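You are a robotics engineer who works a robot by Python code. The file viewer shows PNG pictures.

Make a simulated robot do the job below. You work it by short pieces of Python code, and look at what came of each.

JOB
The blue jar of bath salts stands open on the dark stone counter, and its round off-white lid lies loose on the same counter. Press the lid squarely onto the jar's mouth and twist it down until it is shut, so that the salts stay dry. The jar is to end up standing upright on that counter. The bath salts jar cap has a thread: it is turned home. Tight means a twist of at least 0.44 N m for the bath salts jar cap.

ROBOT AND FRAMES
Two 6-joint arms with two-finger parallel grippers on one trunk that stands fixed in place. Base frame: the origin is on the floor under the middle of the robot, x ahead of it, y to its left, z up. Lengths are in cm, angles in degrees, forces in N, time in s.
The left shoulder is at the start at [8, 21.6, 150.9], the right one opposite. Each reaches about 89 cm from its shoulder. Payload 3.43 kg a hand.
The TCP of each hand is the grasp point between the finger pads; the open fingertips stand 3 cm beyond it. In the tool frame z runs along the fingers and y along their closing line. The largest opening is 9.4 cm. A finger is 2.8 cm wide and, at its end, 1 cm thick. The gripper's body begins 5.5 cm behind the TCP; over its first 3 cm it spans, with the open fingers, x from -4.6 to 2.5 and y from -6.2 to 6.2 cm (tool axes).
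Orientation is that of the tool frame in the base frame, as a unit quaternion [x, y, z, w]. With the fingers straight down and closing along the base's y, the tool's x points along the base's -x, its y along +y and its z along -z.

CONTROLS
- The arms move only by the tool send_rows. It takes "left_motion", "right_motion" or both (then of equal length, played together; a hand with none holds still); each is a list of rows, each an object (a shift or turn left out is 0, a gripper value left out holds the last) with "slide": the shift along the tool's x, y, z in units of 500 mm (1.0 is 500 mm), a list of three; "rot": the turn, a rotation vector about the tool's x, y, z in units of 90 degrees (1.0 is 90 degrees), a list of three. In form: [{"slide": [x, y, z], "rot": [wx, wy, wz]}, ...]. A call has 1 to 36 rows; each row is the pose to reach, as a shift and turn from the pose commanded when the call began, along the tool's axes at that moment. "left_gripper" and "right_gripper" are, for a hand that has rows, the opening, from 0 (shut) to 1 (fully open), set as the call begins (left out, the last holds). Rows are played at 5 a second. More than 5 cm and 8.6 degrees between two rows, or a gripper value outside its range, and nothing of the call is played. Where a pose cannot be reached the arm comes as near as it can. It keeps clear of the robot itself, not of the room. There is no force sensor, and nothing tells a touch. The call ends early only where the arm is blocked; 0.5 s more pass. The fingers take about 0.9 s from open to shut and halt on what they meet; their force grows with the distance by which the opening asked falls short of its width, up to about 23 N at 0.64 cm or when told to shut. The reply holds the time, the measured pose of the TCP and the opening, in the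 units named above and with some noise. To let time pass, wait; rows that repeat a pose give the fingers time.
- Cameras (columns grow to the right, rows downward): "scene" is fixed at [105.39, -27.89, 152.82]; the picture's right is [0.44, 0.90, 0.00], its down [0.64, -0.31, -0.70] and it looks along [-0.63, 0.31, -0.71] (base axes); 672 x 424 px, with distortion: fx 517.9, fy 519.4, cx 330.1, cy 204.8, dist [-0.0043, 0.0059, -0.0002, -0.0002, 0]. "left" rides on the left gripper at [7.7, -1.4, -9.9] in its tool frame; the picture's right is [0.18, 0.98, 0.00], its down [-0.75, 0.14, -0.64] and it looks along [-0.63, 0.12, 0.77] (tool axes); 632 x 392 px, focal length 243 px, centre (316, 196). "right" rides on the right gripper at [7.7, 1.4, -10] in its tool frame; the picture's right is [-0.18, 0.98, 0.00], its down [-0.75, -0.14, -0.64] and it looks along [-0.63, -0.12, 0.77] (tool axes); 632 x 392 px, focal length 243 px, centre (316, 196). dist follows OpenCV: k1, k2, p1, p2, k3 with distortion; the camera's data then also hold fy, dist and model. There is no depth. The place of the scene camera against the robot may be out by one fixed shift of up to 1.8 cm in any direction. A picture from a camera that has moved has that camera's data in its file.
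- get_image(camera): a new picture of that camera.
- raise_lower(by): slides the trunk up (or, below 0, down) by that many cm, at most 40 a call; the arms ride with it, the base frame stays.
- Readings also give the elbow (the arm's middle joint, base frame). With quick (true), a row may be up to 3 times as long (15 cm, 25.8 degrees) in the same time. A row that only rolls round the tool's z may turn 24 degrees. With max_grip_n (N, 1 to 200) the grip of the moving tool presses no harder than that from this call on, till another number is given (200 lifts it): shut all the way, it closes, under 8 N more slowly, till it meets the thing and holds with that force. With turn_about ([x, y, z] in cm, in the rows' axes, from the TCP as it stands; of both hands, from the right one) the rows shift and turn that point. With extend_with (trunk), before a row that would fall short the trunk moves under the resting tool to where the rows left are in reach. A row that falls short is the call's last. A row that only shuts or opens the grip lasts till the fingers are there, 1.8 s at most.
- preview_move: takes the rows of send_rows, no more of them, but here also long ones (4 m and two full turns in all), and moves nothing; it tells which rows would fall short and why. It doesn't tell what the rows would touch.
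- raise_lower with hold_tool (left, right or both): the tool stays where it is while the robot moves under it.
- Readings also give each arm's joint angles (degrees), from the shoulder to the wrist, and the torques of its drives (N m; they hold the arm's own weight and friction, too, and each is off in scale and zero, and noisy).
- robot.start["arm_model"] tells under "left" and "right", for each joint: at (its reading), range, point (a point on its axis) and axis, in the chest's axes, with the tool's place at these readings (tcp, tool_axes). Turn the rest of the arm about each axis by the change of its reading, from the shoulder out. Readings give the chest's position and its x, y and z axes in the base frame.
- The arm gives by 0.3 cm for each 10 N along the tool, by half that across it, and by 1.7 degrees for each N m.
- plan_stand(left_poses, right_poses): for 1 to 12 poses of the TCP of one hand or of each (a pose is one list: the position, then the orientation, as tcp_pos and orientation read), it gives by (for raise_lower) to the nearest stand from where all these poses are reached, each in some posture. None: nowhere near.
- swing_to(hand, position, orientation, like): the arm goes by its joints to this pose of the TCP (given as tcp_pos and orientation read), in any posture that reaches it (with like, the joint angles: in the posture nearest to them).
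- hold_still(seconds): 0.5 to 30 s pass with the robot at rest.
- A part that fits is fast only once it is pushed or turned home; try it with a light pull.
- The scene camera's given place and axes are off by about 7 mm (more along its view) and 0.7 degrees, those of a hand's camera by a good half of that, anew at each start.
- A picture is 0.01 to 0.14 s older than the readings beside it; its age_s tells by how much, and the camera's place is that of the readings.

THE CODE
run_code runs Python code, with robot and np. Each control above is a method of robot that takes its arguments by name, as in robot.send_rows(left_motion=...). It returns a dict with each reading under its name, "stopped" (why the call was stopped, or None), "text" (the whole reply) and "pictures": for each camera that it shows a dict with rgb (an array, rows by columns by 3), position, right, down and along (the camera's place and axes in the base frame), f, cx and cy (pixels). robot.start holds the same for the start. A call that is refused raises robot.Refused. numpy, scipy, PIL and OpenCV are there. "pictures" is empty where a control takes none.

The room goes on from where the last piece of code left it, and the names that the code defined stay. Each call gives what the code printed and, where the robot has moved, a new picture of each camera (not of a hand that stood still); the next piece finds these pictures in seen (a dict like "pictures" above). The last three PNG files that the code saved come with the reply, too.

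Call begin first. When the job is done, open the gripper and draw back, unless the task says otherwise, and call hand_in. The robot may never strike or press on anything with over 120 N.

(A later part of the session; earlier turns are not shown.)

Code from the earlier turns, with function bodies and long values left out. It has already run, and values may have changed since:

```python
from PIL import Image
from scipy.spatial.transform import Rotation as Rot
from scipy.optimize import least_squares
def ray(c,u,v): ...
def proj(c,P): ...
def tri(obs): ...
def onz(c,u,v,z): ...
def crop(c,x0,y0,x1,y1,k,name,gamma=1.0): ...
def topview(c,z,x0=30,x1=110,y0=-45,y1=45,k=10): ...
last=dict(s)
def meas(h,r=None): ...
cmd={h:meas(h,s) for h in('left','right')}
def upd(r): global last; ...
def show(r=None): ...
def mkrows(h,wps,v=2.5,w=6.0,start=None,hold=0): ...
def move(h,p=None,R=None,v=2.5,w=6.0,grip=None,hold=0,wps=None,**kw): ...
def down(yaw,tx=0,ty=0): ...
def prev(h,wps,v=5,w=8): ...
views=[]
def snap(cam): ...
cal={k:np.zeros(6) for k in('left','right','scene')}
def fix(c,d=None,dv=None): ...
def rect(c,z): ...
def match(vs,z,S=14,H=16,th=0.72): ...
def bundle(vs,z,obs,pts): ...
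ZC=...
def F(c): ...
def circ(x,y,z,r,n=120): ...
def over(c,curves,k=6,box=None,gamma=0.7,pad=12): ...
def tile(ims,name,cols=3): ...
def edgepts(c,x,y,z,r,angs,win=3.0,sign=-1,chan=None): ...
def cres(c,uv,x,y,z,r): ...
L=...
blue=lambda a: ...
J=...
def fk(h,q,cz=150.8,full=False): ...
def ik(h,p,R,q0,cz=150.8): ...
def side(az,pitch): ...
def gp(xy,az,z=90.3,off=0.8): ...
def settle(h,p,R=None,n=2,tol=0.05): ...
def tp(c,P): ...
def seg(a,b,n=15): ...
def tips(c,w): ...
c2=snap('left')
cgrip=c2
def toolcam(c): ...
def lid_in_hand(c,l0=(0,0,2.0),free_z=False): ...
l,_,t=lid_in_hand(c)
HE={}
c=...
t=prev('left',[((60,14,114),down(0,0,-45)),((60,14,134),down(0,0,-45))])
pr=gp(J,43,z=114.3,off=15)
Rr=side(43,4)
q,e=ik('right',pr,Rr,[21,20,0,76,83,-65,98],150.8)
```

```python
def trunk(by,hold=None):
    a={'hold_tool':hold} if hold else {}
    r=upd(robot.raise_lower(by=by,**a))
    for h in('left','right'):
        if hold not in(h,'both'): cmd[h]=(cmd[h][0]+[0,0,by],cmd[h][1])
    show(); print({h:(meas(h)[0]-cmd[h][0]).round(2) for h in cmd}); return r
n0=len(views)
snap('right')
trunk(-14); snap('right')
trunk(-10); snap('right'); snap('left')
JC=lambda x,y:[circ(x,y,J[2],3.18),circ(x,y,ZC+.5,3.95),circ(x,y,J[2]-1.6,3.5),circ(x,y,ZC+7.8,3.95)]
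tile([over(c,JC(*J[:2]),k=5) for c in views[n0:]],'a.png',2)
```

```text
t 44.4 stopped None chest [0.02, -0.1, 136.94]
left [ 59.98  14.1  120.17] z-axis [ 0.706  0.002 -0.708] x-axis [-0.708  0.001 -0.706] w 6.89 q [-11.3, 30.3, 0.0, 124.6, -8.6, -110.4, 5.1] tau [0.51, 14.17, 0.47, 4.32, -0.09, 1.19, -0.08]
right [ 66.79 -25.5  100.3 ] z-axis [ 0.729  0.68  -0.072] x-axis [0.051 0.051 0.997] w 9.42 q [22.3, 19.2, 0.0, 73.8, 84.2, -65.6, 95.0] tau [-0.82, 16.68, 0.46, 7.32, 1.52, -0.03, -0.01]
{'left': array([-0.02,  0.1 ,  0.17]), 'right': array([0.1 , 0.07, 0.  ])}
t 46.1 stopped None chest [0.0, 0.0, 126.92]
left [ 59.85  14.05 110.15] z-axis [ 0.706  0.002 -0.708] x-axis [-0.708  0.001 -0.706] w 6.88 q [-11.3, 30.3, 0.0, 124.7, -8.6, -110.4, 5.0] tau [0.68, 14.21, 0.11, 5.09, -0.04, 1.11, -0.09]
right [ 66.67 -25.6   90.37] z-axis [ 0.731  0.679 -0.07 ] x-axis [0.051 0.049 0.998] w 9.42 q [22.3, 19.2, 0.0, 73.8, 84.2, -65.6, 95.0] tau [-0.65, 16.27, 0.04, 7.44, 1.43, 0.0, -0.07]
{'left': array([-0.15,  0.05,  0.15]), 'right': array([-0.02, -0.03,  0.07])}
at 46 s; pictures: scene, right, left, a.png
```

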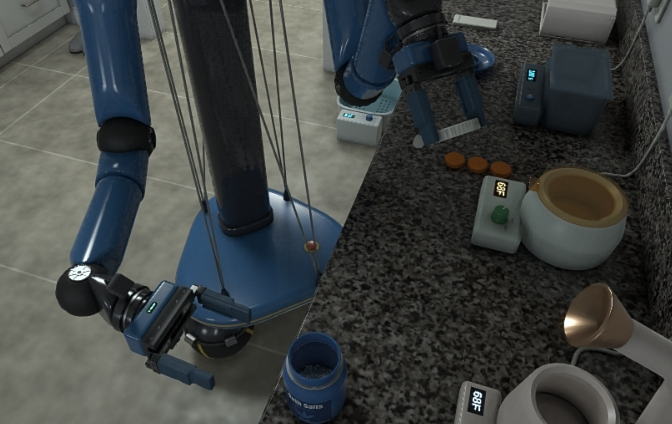

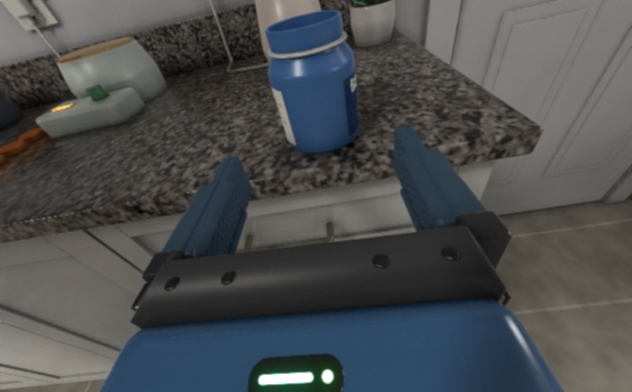

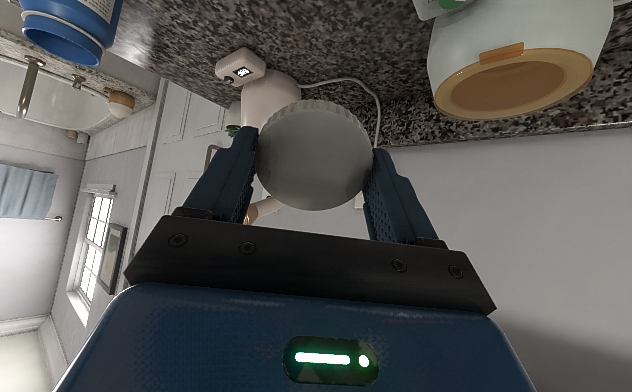

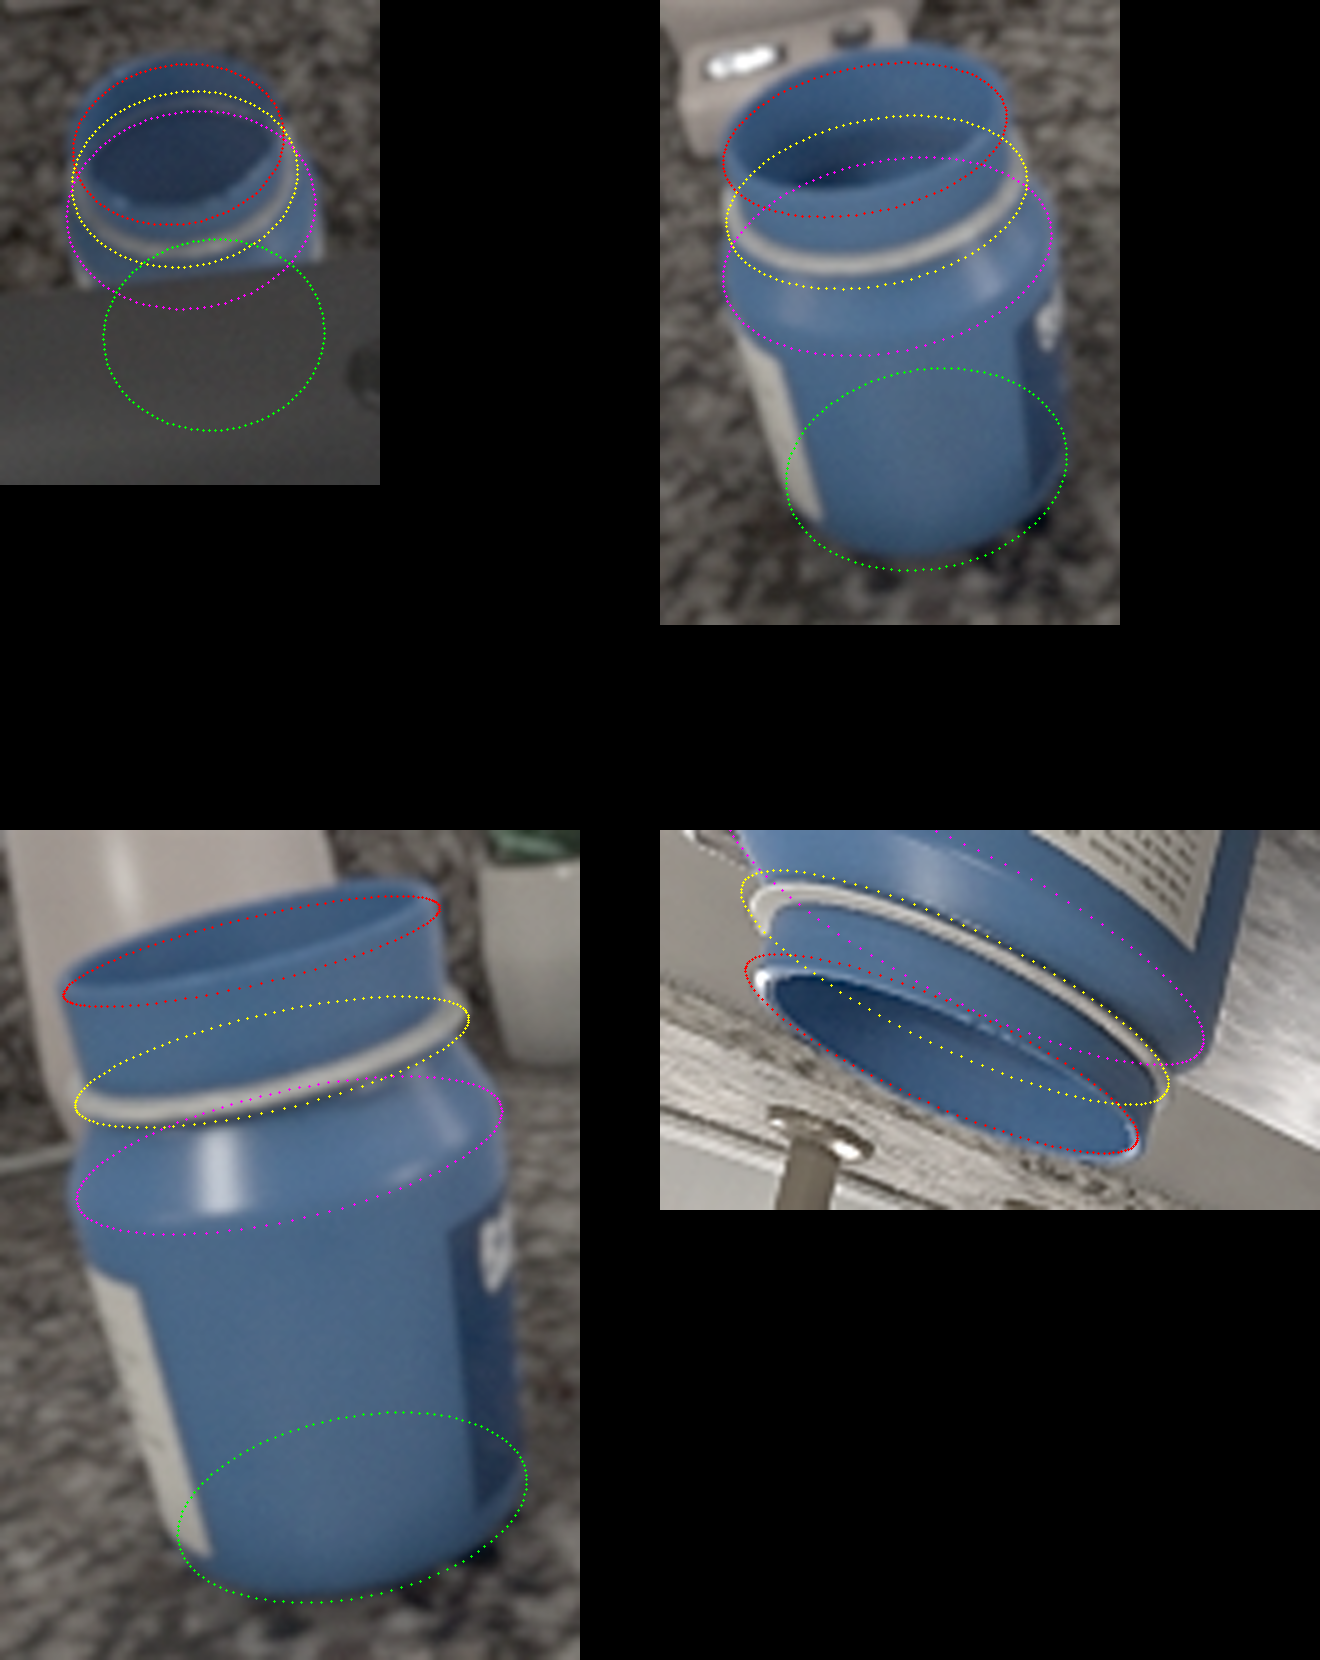

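```python
print(prev('right',[(gp(J,43,off=0.8),Rr)]))
n0=len(views)
move('right',gp(J,43,off=8.5),v=1.5,hold=2); snap('right')
move('right',gp(J,43,off=5.5),v=1.0,hold=2); show(); c=snap('right')
tile([over(k,JC(*J[:2])+tips(k,9.42),k=3,box=(190,0,450,250)) for k in views[n0:]],'a.png',2)
```

```text
every row is in reach
t 48.9 stopped None chest [0.02, 0.0, 126.92]
left [ 59.99  14.14 110.01] z-axis [ 0.706  0.002 -0.708] x-axis [-0.708  0.001 -0.706] w 6.88 q [-11.3, 30.2, 0.0, 124.7, -8.6, -110.4, 5.1] tau [0.72, 14.5, 0.47, 5.14, -0.13, 1.07, -0.1]
right [ 73.7  -19.11  90.17] z-axis [ 0.729  0.68  -0.072] x-axis [0.051 0.051 0.997] w 9.42 q [12.8, 28.1, 0.0, 59.6, 86.6, -55.7, 89.9] tau [-0.97, 18.29, 0.6, 7.86, 1.16, 0.0, 0.09]
at 49 s; pictures: scene, right, a.png
```

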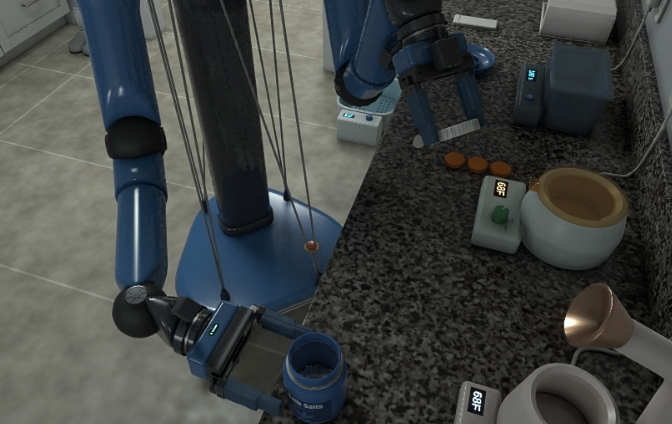

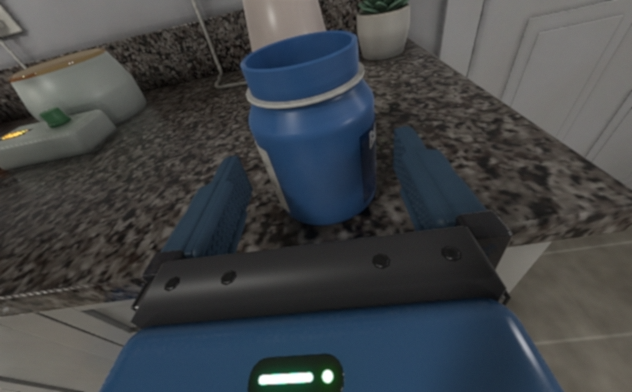

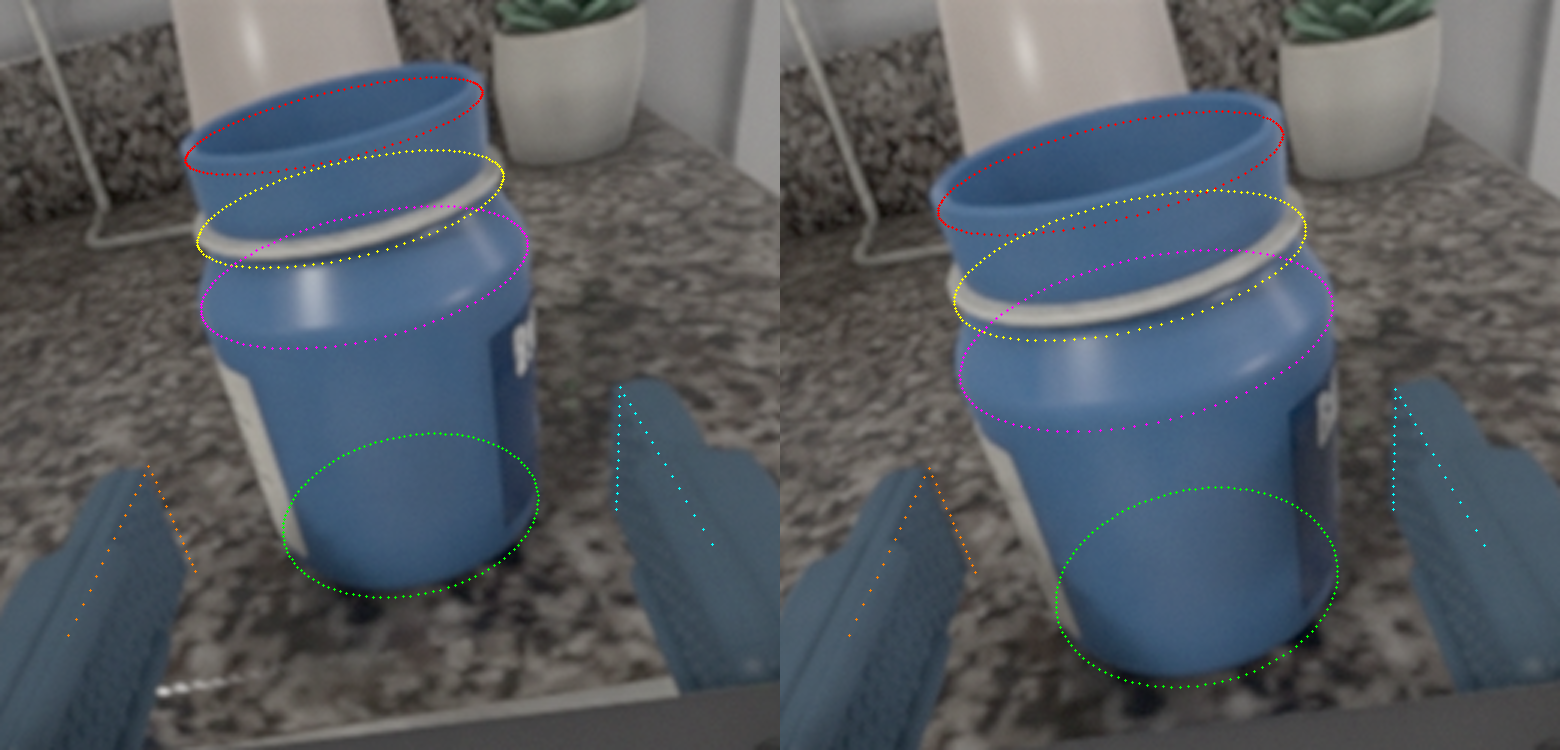

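```python
n0=len(views)
move('right',gp(J,43,z=90.45,off=0.6),v=0.8,hold=2); show(); snap('right'); snap('scene')
move('right',grip=0.0,hold=8,max_grip_n=7); print(last['right_gripper_width'])
move('right',grip=0.0,hold=4,max_grip_n=200); show(); snap('right'); snap('scene')
Rgrip=meas('right')
tile([over(k,JC(*J[:2]),k=3,box=(190,0,450,250)) if k['cam']=='right' else over(k,JC(*J[:2]),k=5,box=(210,280,370,424)) for k in views[n0:]],'a.png',2)
```

```text
t 50.8 stopped None chest [0.03, 0.01, 126.92]
left [ 59.99  14.14 110.  ] z-axis [ 0.706  0.002 -0.708] x-axis [-0.708  0.001 -0.706] w 6.88 q [-11.3, 30.2, 0.0, 124.7, -8.6, -110.4, 5.1] tau [1.0, 14.47, 0.14, 4.58, -0.06, 0.94, -0.15]
right [ 77.2  -15.69  90.36] z-axis [ 0.729  0.681 -0.072] x-axis [0.052 0.049 0.997] w 9.42 q [8.5, 35.0, 0.0, 48.2, 90.2, -51.3, 84.4] tau [-0.51, 20.57, 0.4, 8.15, 1.09, -0.22, 0.05]
8.3
t 55.1 stopped None chest [0.0, 0.01, 126.92]
left [ 59.97  14.15 110.01] z-axis [ 0.706  0.003 -0.708] x-axis [-0.708 -0.001 -0.706] w 6.88 q [-11.3, 30.2, 0.0, 124.7, -8.6, -110.4, 5.1] tau [0.96, 14.4, 0.52, 4.56, -0.07, 1.1, -0.17]
right [ 77.19 -15.7   90.36] z-axis [ 0.729  0.68  -0.072] x-axis [0.051 0.051 0.997] w 8.25 q [8.5, 35.1, 0.0, 48.0, 90.3, -51.4, 84.3] tau [-0.83, 20.36, 0.39, 7.18, 0.94, -0.16, -0.04]
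at 55 s; pictures: scene, right, a.png
```

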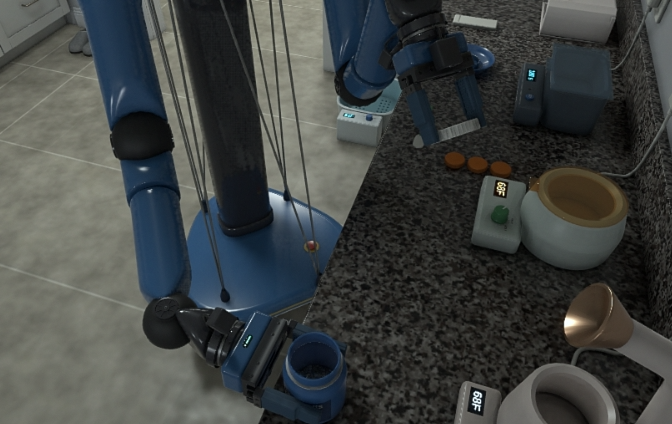

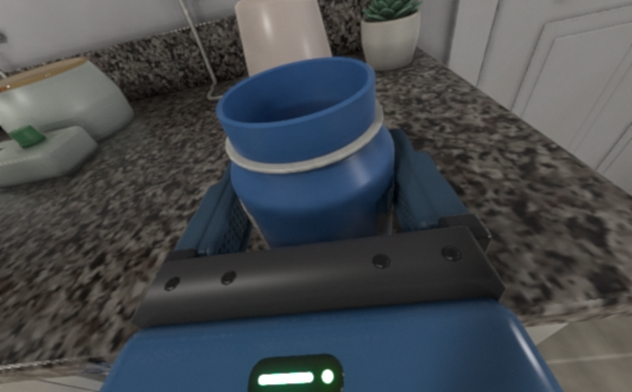

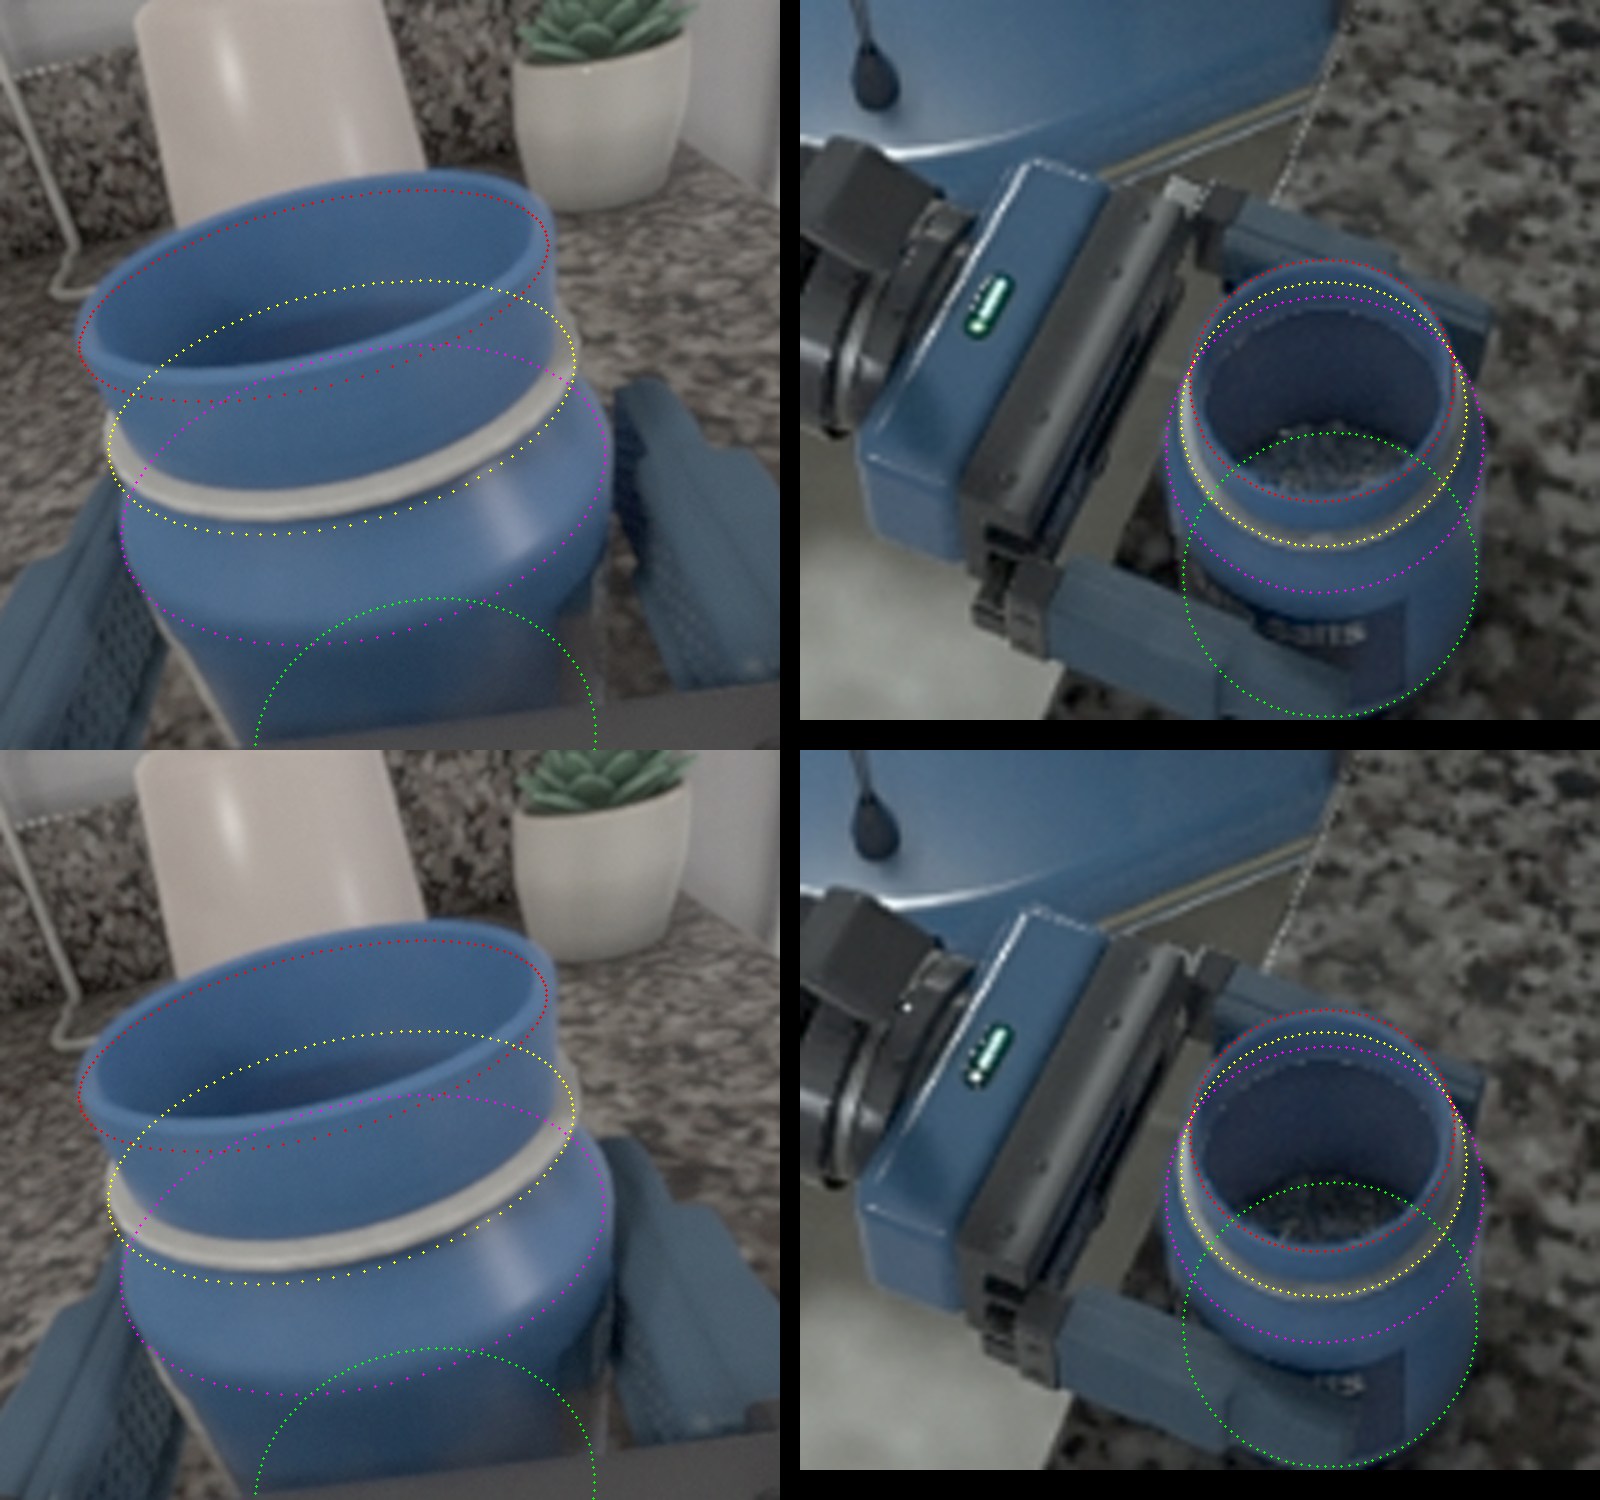

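```python
move('right',cmd['right'][0]+[0,0,2.5],v=0.8,hold=2); show(); c=snap('right')
WP=np.array([58.5,5.5]); AZ=52
for cz in(127,135,142,144):
    q,e=ik('right',gp(WP,AZ,z=90.4,off=.6),side(AZ,4),[-15,5,0,90,70,-40,110],cz); print(cz,q,e,fk('right',q,cz,True)[2][3:].round(0).tolist())
    print('   ',[ik('left',np.array([*WP,z]),down(0),[-15,25,0,75,0,-100,15],cz) for z in (97.7,101)])
print(prev('right',[(gp(WP,AZ,z=92.95,off=.6),side(AZ,4))]))
print(np.abs(c['rgb'][70:200,240:370].astype(float)-views[-3]['rgb'][70:200,240:370]).mean())
```

```text
t 56.7 stopped None chest [0.05, 0.0, 126.92]
left [ 60.01  14.14 109.99] z-axis [ 0.706  0.002 -0.708] x-axis [-0.708  0.001 -0.706] w 6.88 q [-11.3, 30.2, 0.0, 124.7, -8.6, -110.4, 5.1] tau [0.5, 14.78, -0.14, 5.48, -0.15, 1.0, -0.06]
right [ 77.27 -15.86  92.87] z-axis [ 0.728  0.682 -0.073] x-axis [0.053 0.05  0.997] w 8.25 q [8.6, 33.7, 0.0, 55.0, 85.8, -51.6, 91.6] tau [-0.34, 22.01, 0.17, 8.22, 1.28, -0.13, -0.03]
127 [-15.6   5.1   0.   92.5  73.4 -38.1 107.8] 0.0 [[15.0, -20.0, 91.0], [25.0, -17.0, 89.0], [46.0, -11.0, 92.0], [50.0, -6.0, 91.0]]
    [(array([ -17.6,   34.3,    0. ,   92. ,    0. , -115. ,   17.7]), np.float64(5.39)), (array([ -17.6,   35.3,    0. ,   94.9,    0. , -115. ,   17.7]), np.float64(7.07))]
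135 [-15.6   6.6   0.   76.2  93.  -36.3  83.4] 0.0 [[16.0, -19.0, 99.0], [25.0, -17.0, 95.0], [46.0, -11.0, 92.0], [50.0, -6.0, 91.0]]
    [(array([ -17.6,   32.7,    0. ,   84.2,    0. , -115. ,   17.7]), np.float64(1.0)), (array([ -17.6,   33.3,    0. ,   87.5,    0. , -115. ,   17.7]), np.float64(2.87))]
142 [-15.6  11.6   0.   56.2 112.  -39.6  59.4] 0.0 [[19.0, -19.0, 107.0], [26.0, -16.0, 100.0], [46.0, -11.0, 92.0], [50.0, -6.0, 91.0]]
    [(array([ -17.6,   30.2,    0. ,   76.5,    0. , -106.8,   17.7]), np.float64(0.0)), (array([ -17.6,   31.5,    0. ,   80.5,    0. , -112. ,   17.7]), np.float64(0.0))]
144 [-15.6  14.2   0.   48.3 117.6 -41.9  52. ] 0.0 [[20.0, -18.0, 110.0], [27.0, -16.0, 102.0], [46.0, -11.0, 92.0], [50.0, -6.0, 91.0]]
    [(array([ -17.6,   29.7,    0. ,   73.8,    0. , -103.5,   17.7]), np.float64(0.0)), (array([ -17.6,   30.7,    0. ,   78.2,    0. , -108.9,   17.7]), np.float64(0.0))]
every row is in reach
1.370276134122288
at 57 s; pictures: scene, right
```

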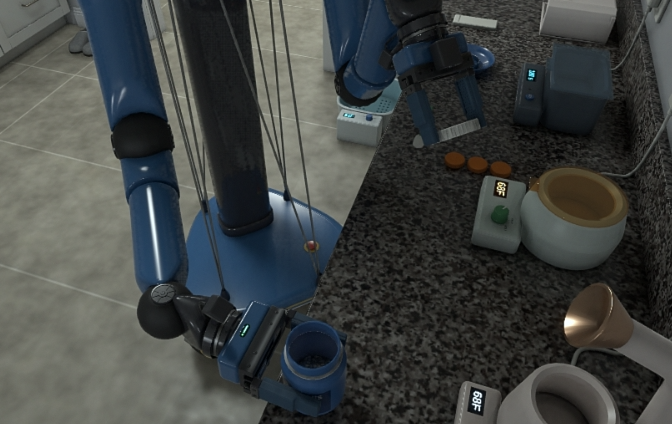

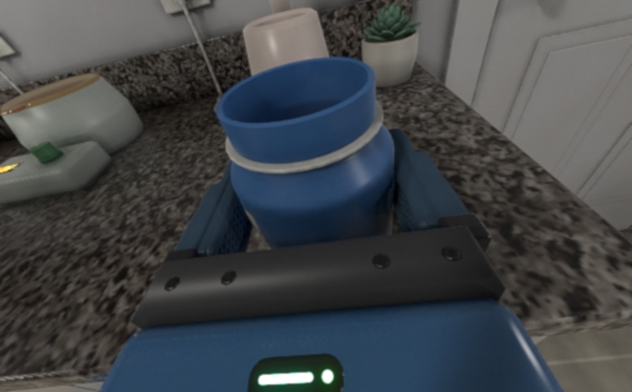

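```python
move('right',gp((66,-3),48,z=92.95,off=.6),side(48,4),v=1.5,hold=1); snap('right')
trunk(8,'right')
move('right',gp(WP,AZ,z=92.95,off=.6),side(AZ,4),v=1.5,hold=1); snap('right')
trunk(8,'right'); print(last['text'])
```

```text
t 61.5 stopped None chest [0.08, -0.02, 134.6]
left [ 60.11  14.07 118.14] z-axis [ 0.706  0.002 -0.708] x-axis [-0.708  0.001 -0.706] w 6.88 q [-11.3, 30.5, 0.0, 124.7, -8.6, -110.7, 5.0] tau [0.4, 15.27, 0.93, 4.95, -0.09, 1.01, -0.2]
right [65.6  -3.55 92.92] z-axis [ 0.668  0.741 -0.067] x-axis [0.044 0.051 0.998] w 8.21 q [-3.7, 14.5, 0.0, 71.0, 89.0, -44.2, 87.5] tau [-0.59, 14.93, 1.19, 8.63, 1.17, -0.19, 0.08]
{'left': array([0.11, 0.07, 0.14]), 'right': array([ 0.  , -0.1 , -0.03])}
t 65.2 stopped None chest [0.02, 0.09, 142.7]
left [ 60.05  14.14 126.15] z-axis [ 0.706  0.003 -0.708] x-axis [-0.708 -0.001 -0.706] w 6.88 q [-11.4, 30.5, 0.0, 124.7, -8.7, -110.7, 5.1] tau [0.29, 15.21, 0.15, 4.73, -0.16, 0.91, -0.23]
right [58.23  4.98 93.12] z-axis [ 0.616  0.785 -0.07 ] x-axis [0.045 0.053 0.998] w 8.21 q [-15.6, 9.7, 0.0, 62.8, 106.7, -38.0, 66.4] tau [-1.03, 13.75, 0.07, 7.84, 0.98, -0.57, 0.08]
{'left': array([0.05, 0.14, 0.15]), 'right': array([ 0.1 , -0.05,  0.17])}
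time: 65.2
left_tcp_pos: [60.05, 14.14, 126.15]
left_orientation: [-0.001, 0.924, 0.001, 0.382]
left_gripper_width: 6.88
left_joint angles: [-11.4, 30.5, 0.0, 124.7, -8.7, -110.7, 5.1]
left_joint torques: [0.29, 15.21, 0.15, 4.73, -0.16, 0.91, -0.23]
left_elbow: [29.11, 17.42, 113.37]
right_tcp_pos: [58.23, 4.98, 93.12]
right_orientation: [0.658, 0.319, 0.613, -0.299]
right_gripper_width: 8.21
right_joint angles: [-15.6, 9.7, 0.0, 62.8, 106.7, -38.0, 66.4]
right_joint torques: [-1.03, 13.75, 0.07, 7.84, 0.98, -0.57, 0.08]
right_elbow: [17.53, -18.68, 107.97]
trunk travel left (down, up): [-76.0, 8.0]
chest position: [0.02, 0.09, 142.7]
chest axes: [[1.0, 0.0, -0.0004], [0.0, 1.0, -0.0001], [0.0004, 0.0001, 1.0]]
at 65 s; pictures: scene, right, left
```

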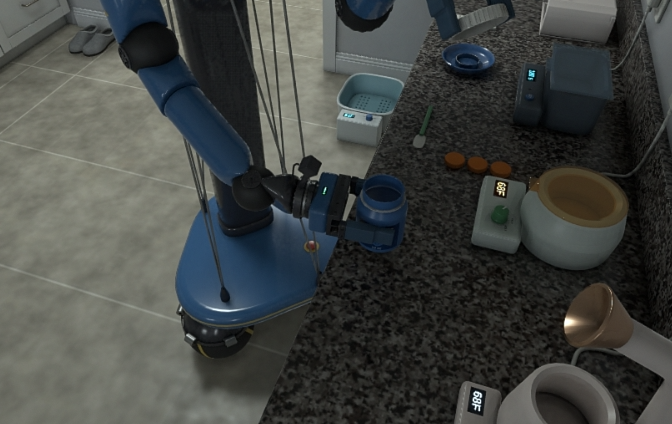

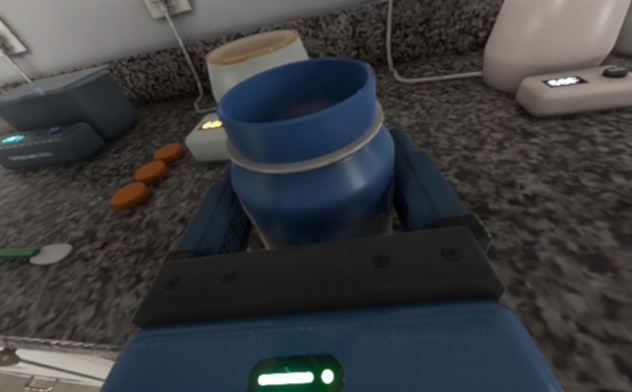

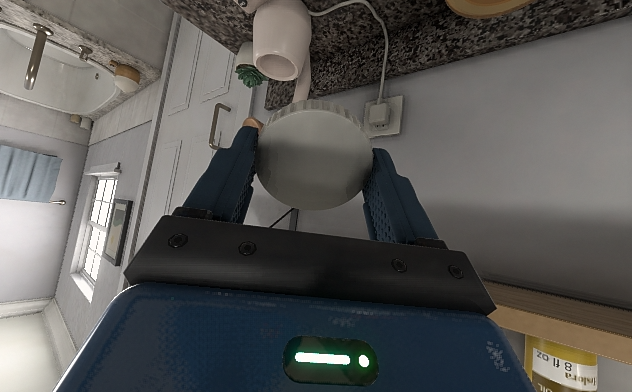

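```python
move('right',cmd['right'][0]-[0,0,2.3],v=0.6,hold=2); print(last['right_tcp_pos'],last['right_joint torques'])
for i in range(4):
    move('right',cmd['right'][0]-[0,0,0.15],hold=2); print(cmd['right'][0].round(2),last['right_tcp_pos'],last['right_joint torques'],last['right_gripper_width'])
show()
c=snap('right'); cs=snap('scene')
pR,RR=meas('right'); Jt=Rgrip[1].inv().apply(J[:3]-Rgrip[0]); Jn=pR+RR.apply(Jt); print(Jt,Jn)
tile([over(c,JC(*Jn[:2]),k=3,box=(190,0,450,250)),over(cs,JC(*Jn[:2]),k=6,box=(290,150,430,280))],'a.png',2)
```

```text
[58.31, 4.91, 90.95] [-0.64, 13.86, 0.43, 7.68, 0.96, -0.75, 0.09]
[58.13  5.03 90.5 ] [58.28, 4.86, 90.75] [-0.94, 14.02, 0.12, 7.99, 0.9, -0.77, 0.04] 8.21
[58.13  5.03 90.35] [58.24, 5.01, 90.52] [-0.69, 13.93, 0.3, 8.18, 0.92, -0.77, 0.09] 8.21
[58.13  5.03 90.2 ] [58.36, 4.95, 90.37] [-0.81, 13.81, 0.51, 7.46, 0.99, -0.84, 0.04] 8.21
[58.13  5.03 90.05] [58.16, 4.95, 90.33] [-1.48, 11.08, 0.47, 5.97, 0.66, -0.42, -0.02] 8.21
t 69.3 stopped None chest [-0.03, 0.09, 142.71]
left [ 60.01  14.14 126.2 ] z-axis [ 0.706  0.003 -0.708] x-axis [-0.708 -0.001 -0.706] w 6.88 q [-11.4, 30.5, 0.0, 124.7, -8.7, -110.7, 5.0] tau [1.53, 13.94, 0.79, 4.38, -0.13, 1.01, -0.17]
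right [58.16  4.95 90.33] z-axis [ 0.615  0.785 -0.068] x-axis [0.042 0.053 0.998] w 8.21 q [-15.6, 12.4, 0.0, 53.5, 114.3, -40.3, 56.5] tau [-1.48, 11.08, 0.47, 5.97, 0.66, -0.42, -0.02]
[5.18365923 0.07057141 0.21315704] [58.56251085  5.35012911 95.48738509]
at 69 s; pictures: scene, right, a.png
```

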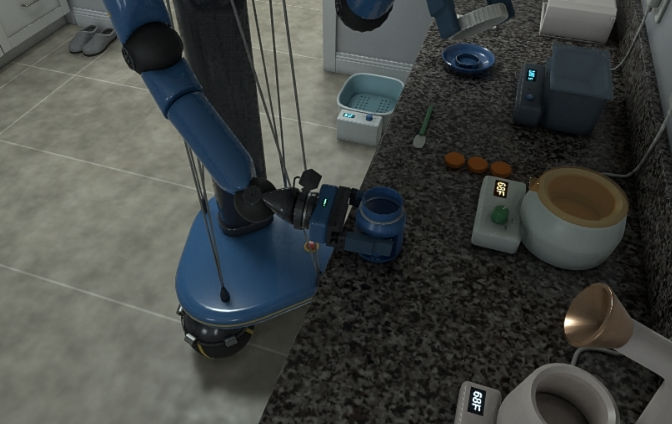

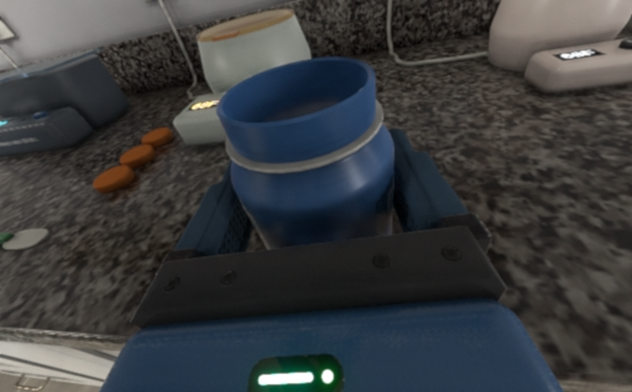

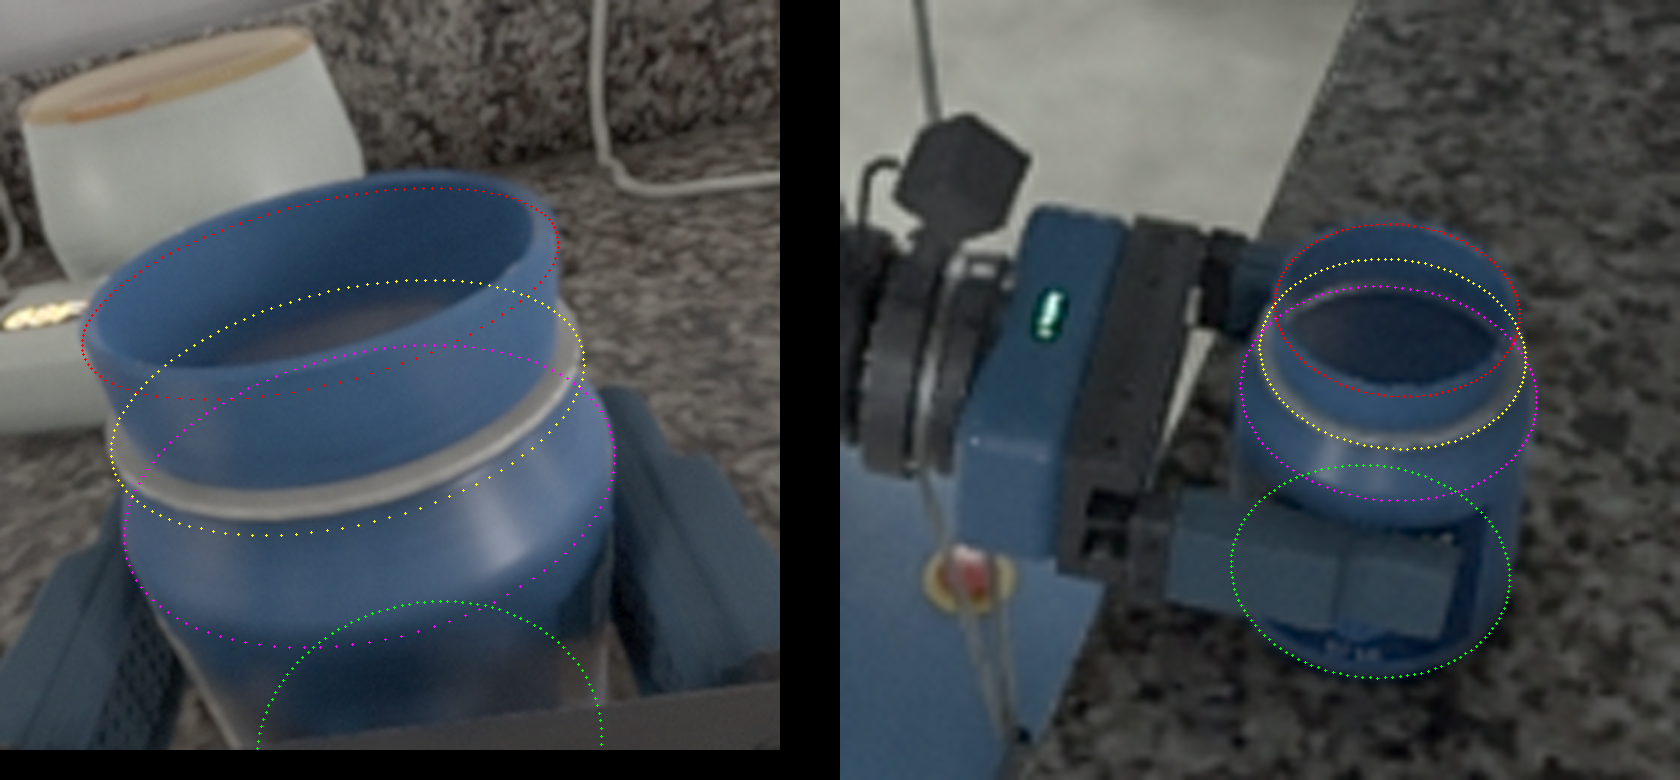

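```python
n0=len(views)
seq=[[((58,16,110),down(0,0,-25)),((57,15.5,102),down(0))],[((67,9,102),down(-45)),((68,5,102),down(-90))],[((68,5,102),down(0)),((68,5,102),down(90))],[((63,14.5,102),down(150))]]
ims=[]
for wps in seq:
    t=prev('left',wps); print(t)
    if 'every row' not in t: break
    move('left',wps=wps,hold=2,w=7); print(last['left_tcp_pos'],last['left_joint angles'],last['left_gripper_width'],last['chest position']); ims.append(snap('left')['rgb'])
tile(ims,'a.png',2)
tile([over(c,JC(*Jn[:2]),k=4) for c in views[n0:]],'b.png',2)
```

```text
left hand would fall short: row 8 (row 8: joint 5 at its end (1 is at the shoulder); short by 0.9 cm and 3.0 degrees; the last pose is in reach with the trunk moved by 5.0 cm; with extend_with the robot looks for a place from which the rows are in reach)
Traceback (most recent call last):
  File "code21", line 9, in <module>
    tile(ims,'a.png',2)
    ~~~~^^^^^^^^^^^^^^^
  File "code8", line 14, in tile
    h=max(i.shape[0] for i in ims); w=max(i.shape[1] for i in ims); rows=-(-len(ims)//cols)
ValueError: max() iterable argument is empty
at 69 s; pictures: scene
```

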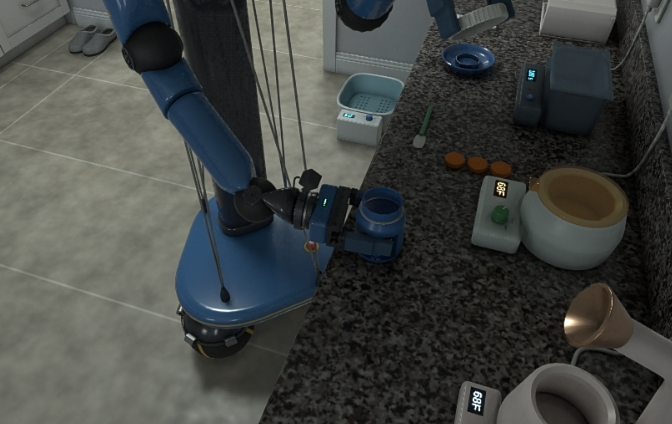

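```python
n0=len(views)
seq=[[((59,16,110),down(0,0,-25)),((59,15.5,101),down(0,0,-3))],[((67,12,101),down(-45)),((68,5,101),down(-90))],[((68,5,101),down(0)),((68,5,101),down(90))],[((63,14.5,101),down(150))]]
ims=[]
for wps in seq:
    t=prev('left',wps); print(t)
    if 'every row' not in t: break
    move('left',wps=wps,hold=2,w=7); print(last['left_tcp_pos'],last['left_joint angles'],last['left_gripper_width'],last['chest position']); ims.append(snap('left')['rgb'])
if ims:
    tile(ims,'a.png',2)
    tile([over(c,JC(*Jn[:2]),k=4) for c in views[n0:]],'b.png',2)
```

```text
every row is in reach
[58.92, 15.67, 101.27] [-6.8, 26.9, 0.0, 87.4, -0.5, -111.3, 6.7] 6.88 [0.02, -0.01, 142.69]
every row is in reach
[68.02, 5.01, 101.07] [-15.5, 50.4, 0.0, 44.8, -0.2, -95.2, -74.3] 6.88 [0.03, -0.02, 142.69]
every row is in reach
[67.92, 5.16, 101.04] [-15.4, 50.4, 0.0, 44.8, 0.0, -95.3, 105.4] 6.88 [0.02, -0.01, 142.69]
every row is in reach
[62.95, 14.66, 100.99] [-7.2, 35.5, 0.0, 72.5, 0.1, -108.1, 157.3] 6.88 [0.02, 0.0, 142.69]
at 83 s; pictures: scene, left, a.png, b.png
```

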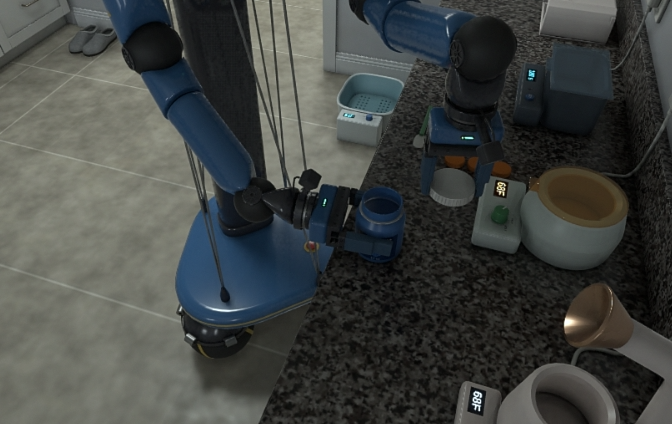

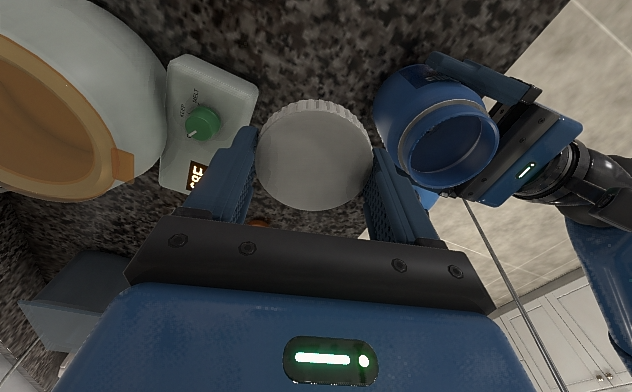

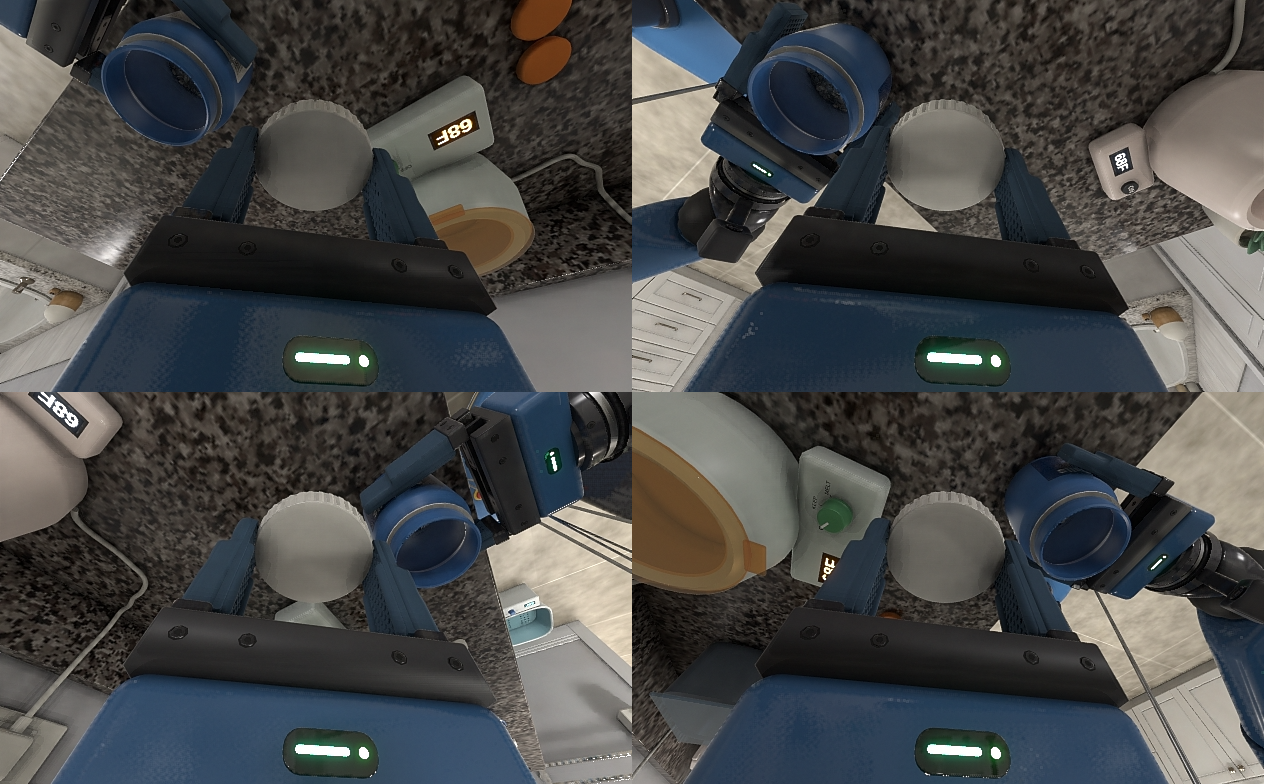

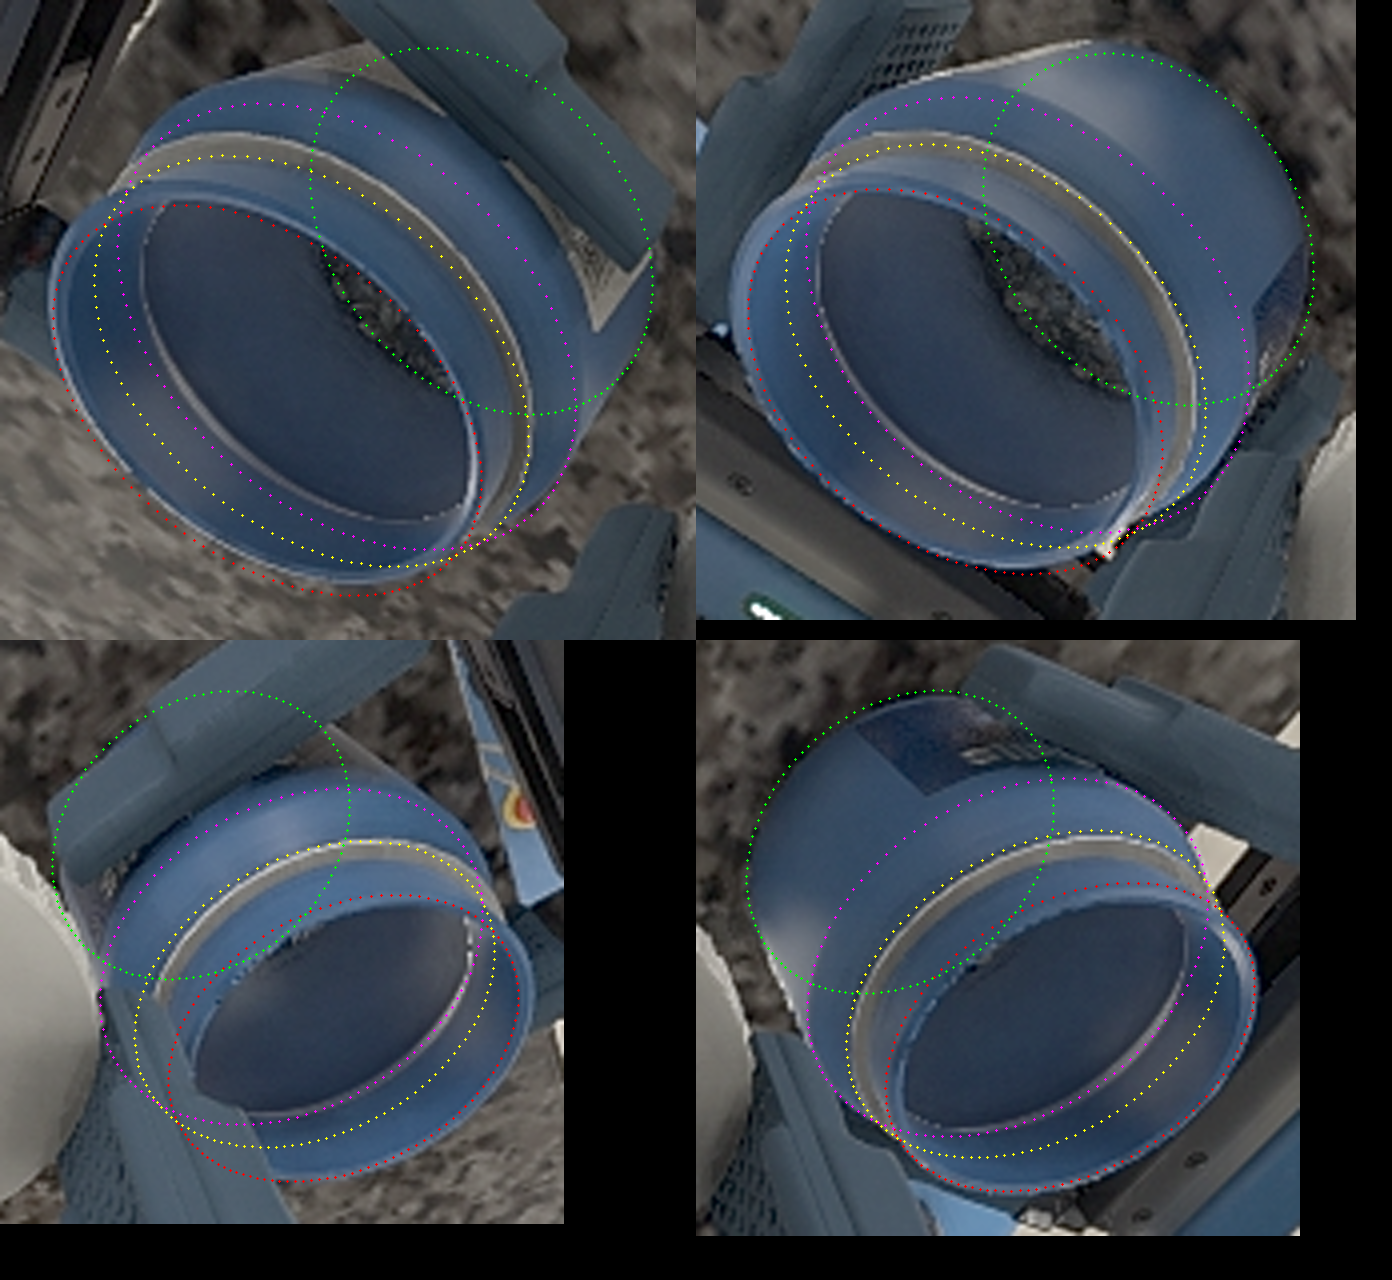

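```python
vs=views[n0:n0+4]
M=np.array([58.33,5.4,95.5,3.18]); Cc=np.array([58.33,5.4,93.9,3.5])
for it in range(3):
    E=[];E2=[]
    for c in vs:
        a0=np.arctan2(*(M[:2]-c['position'][:2])[::-1])
        E.append(edgepts(c,*M,a0+np.radians(np.arange(-90,91,4)),win=3 if it<1 else 2,chan=blue))
        E2.append(edgepts(c,*Cc,a0+np.pi+np.radians(np.arange(-70,71,4)),win=3 if it<1 else 2,sign=-1))
    o=least_squares(lambda p:np.concatenate([cres(c,e,*p) for c,e in zip(vs,E)]),M,loss='soft_l1',f_scale=0.3); M=o.x
    o2=least_squares(lambda p:np.concatenate([cres(c,e,*p) for c,e in zip(vs,E2)]),Cc,loss='soft_l1',f_scale=0.3); Cc=o2.x
    print(M.round(2),np.std(o.fun).round(2),Cc.round(2),np.std(o2.fun).round(2))
for c,e,e2 in zip(vs,E,E2):
    print(least_squares(lambda p:np.r_[cres(c,e,*p,*M[2:]),cres(c,e2,*p,*Cc[2:])],M[:2],loss='soft_l1',f_scale=0.3).x.round(2))
tile([over(c,[circ(*M),circ(*Cc)],k=5) for c in vs],'b.png',2)
def lid_in_hand2(c,**k):
    c=dict(c); p,R=c['pose']; c['position']=p+R.apply(np.array([7.74,-1.42,-9.9])); B=(R*HE['left'][1]).as_matrix(); c['right'],c['down'],c['along']=B.T
    return lid_in_hand(c,**k)
ps=np.array([c['pose'][1].inv().apply(c['position']-c['pose'][0]) for c in views if c['cam']=='left']); print(ps.mean(0),ps.std(0),len(ps))
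for c in vs+[cgrip]: print(lid_in_hand2(c)[0].round(2))
```

```text
[58.3   5.36 95.34  3.27] 0.84 [58.32  5.37 93.86  3.58] 0.85
[58.3   5.37 95.33  3.28] 0.64 [58.33  5.38 93.9   3.6 ] 0.65
[58.3   5.37 95.33  3.28] 0.65 [58.33  5.38 93.9   3.6 ] 0.63
[58.32  5.37]
[58.33  5.41]
[58.27  5.35]
[58.34  5.27]
[ 7.7682547  -1.42802492 -9.88824117] [0.09020731 0.06791894 0.06590027] 21
[0.08 0.08 2.  ]
[0.07 0.08 2.  ]
[0.08 0.08 2.  ]
[0.08 0.08 2.  ]
[0.07 0.09 2.  ]
at 83 s; pictures: b.png
```

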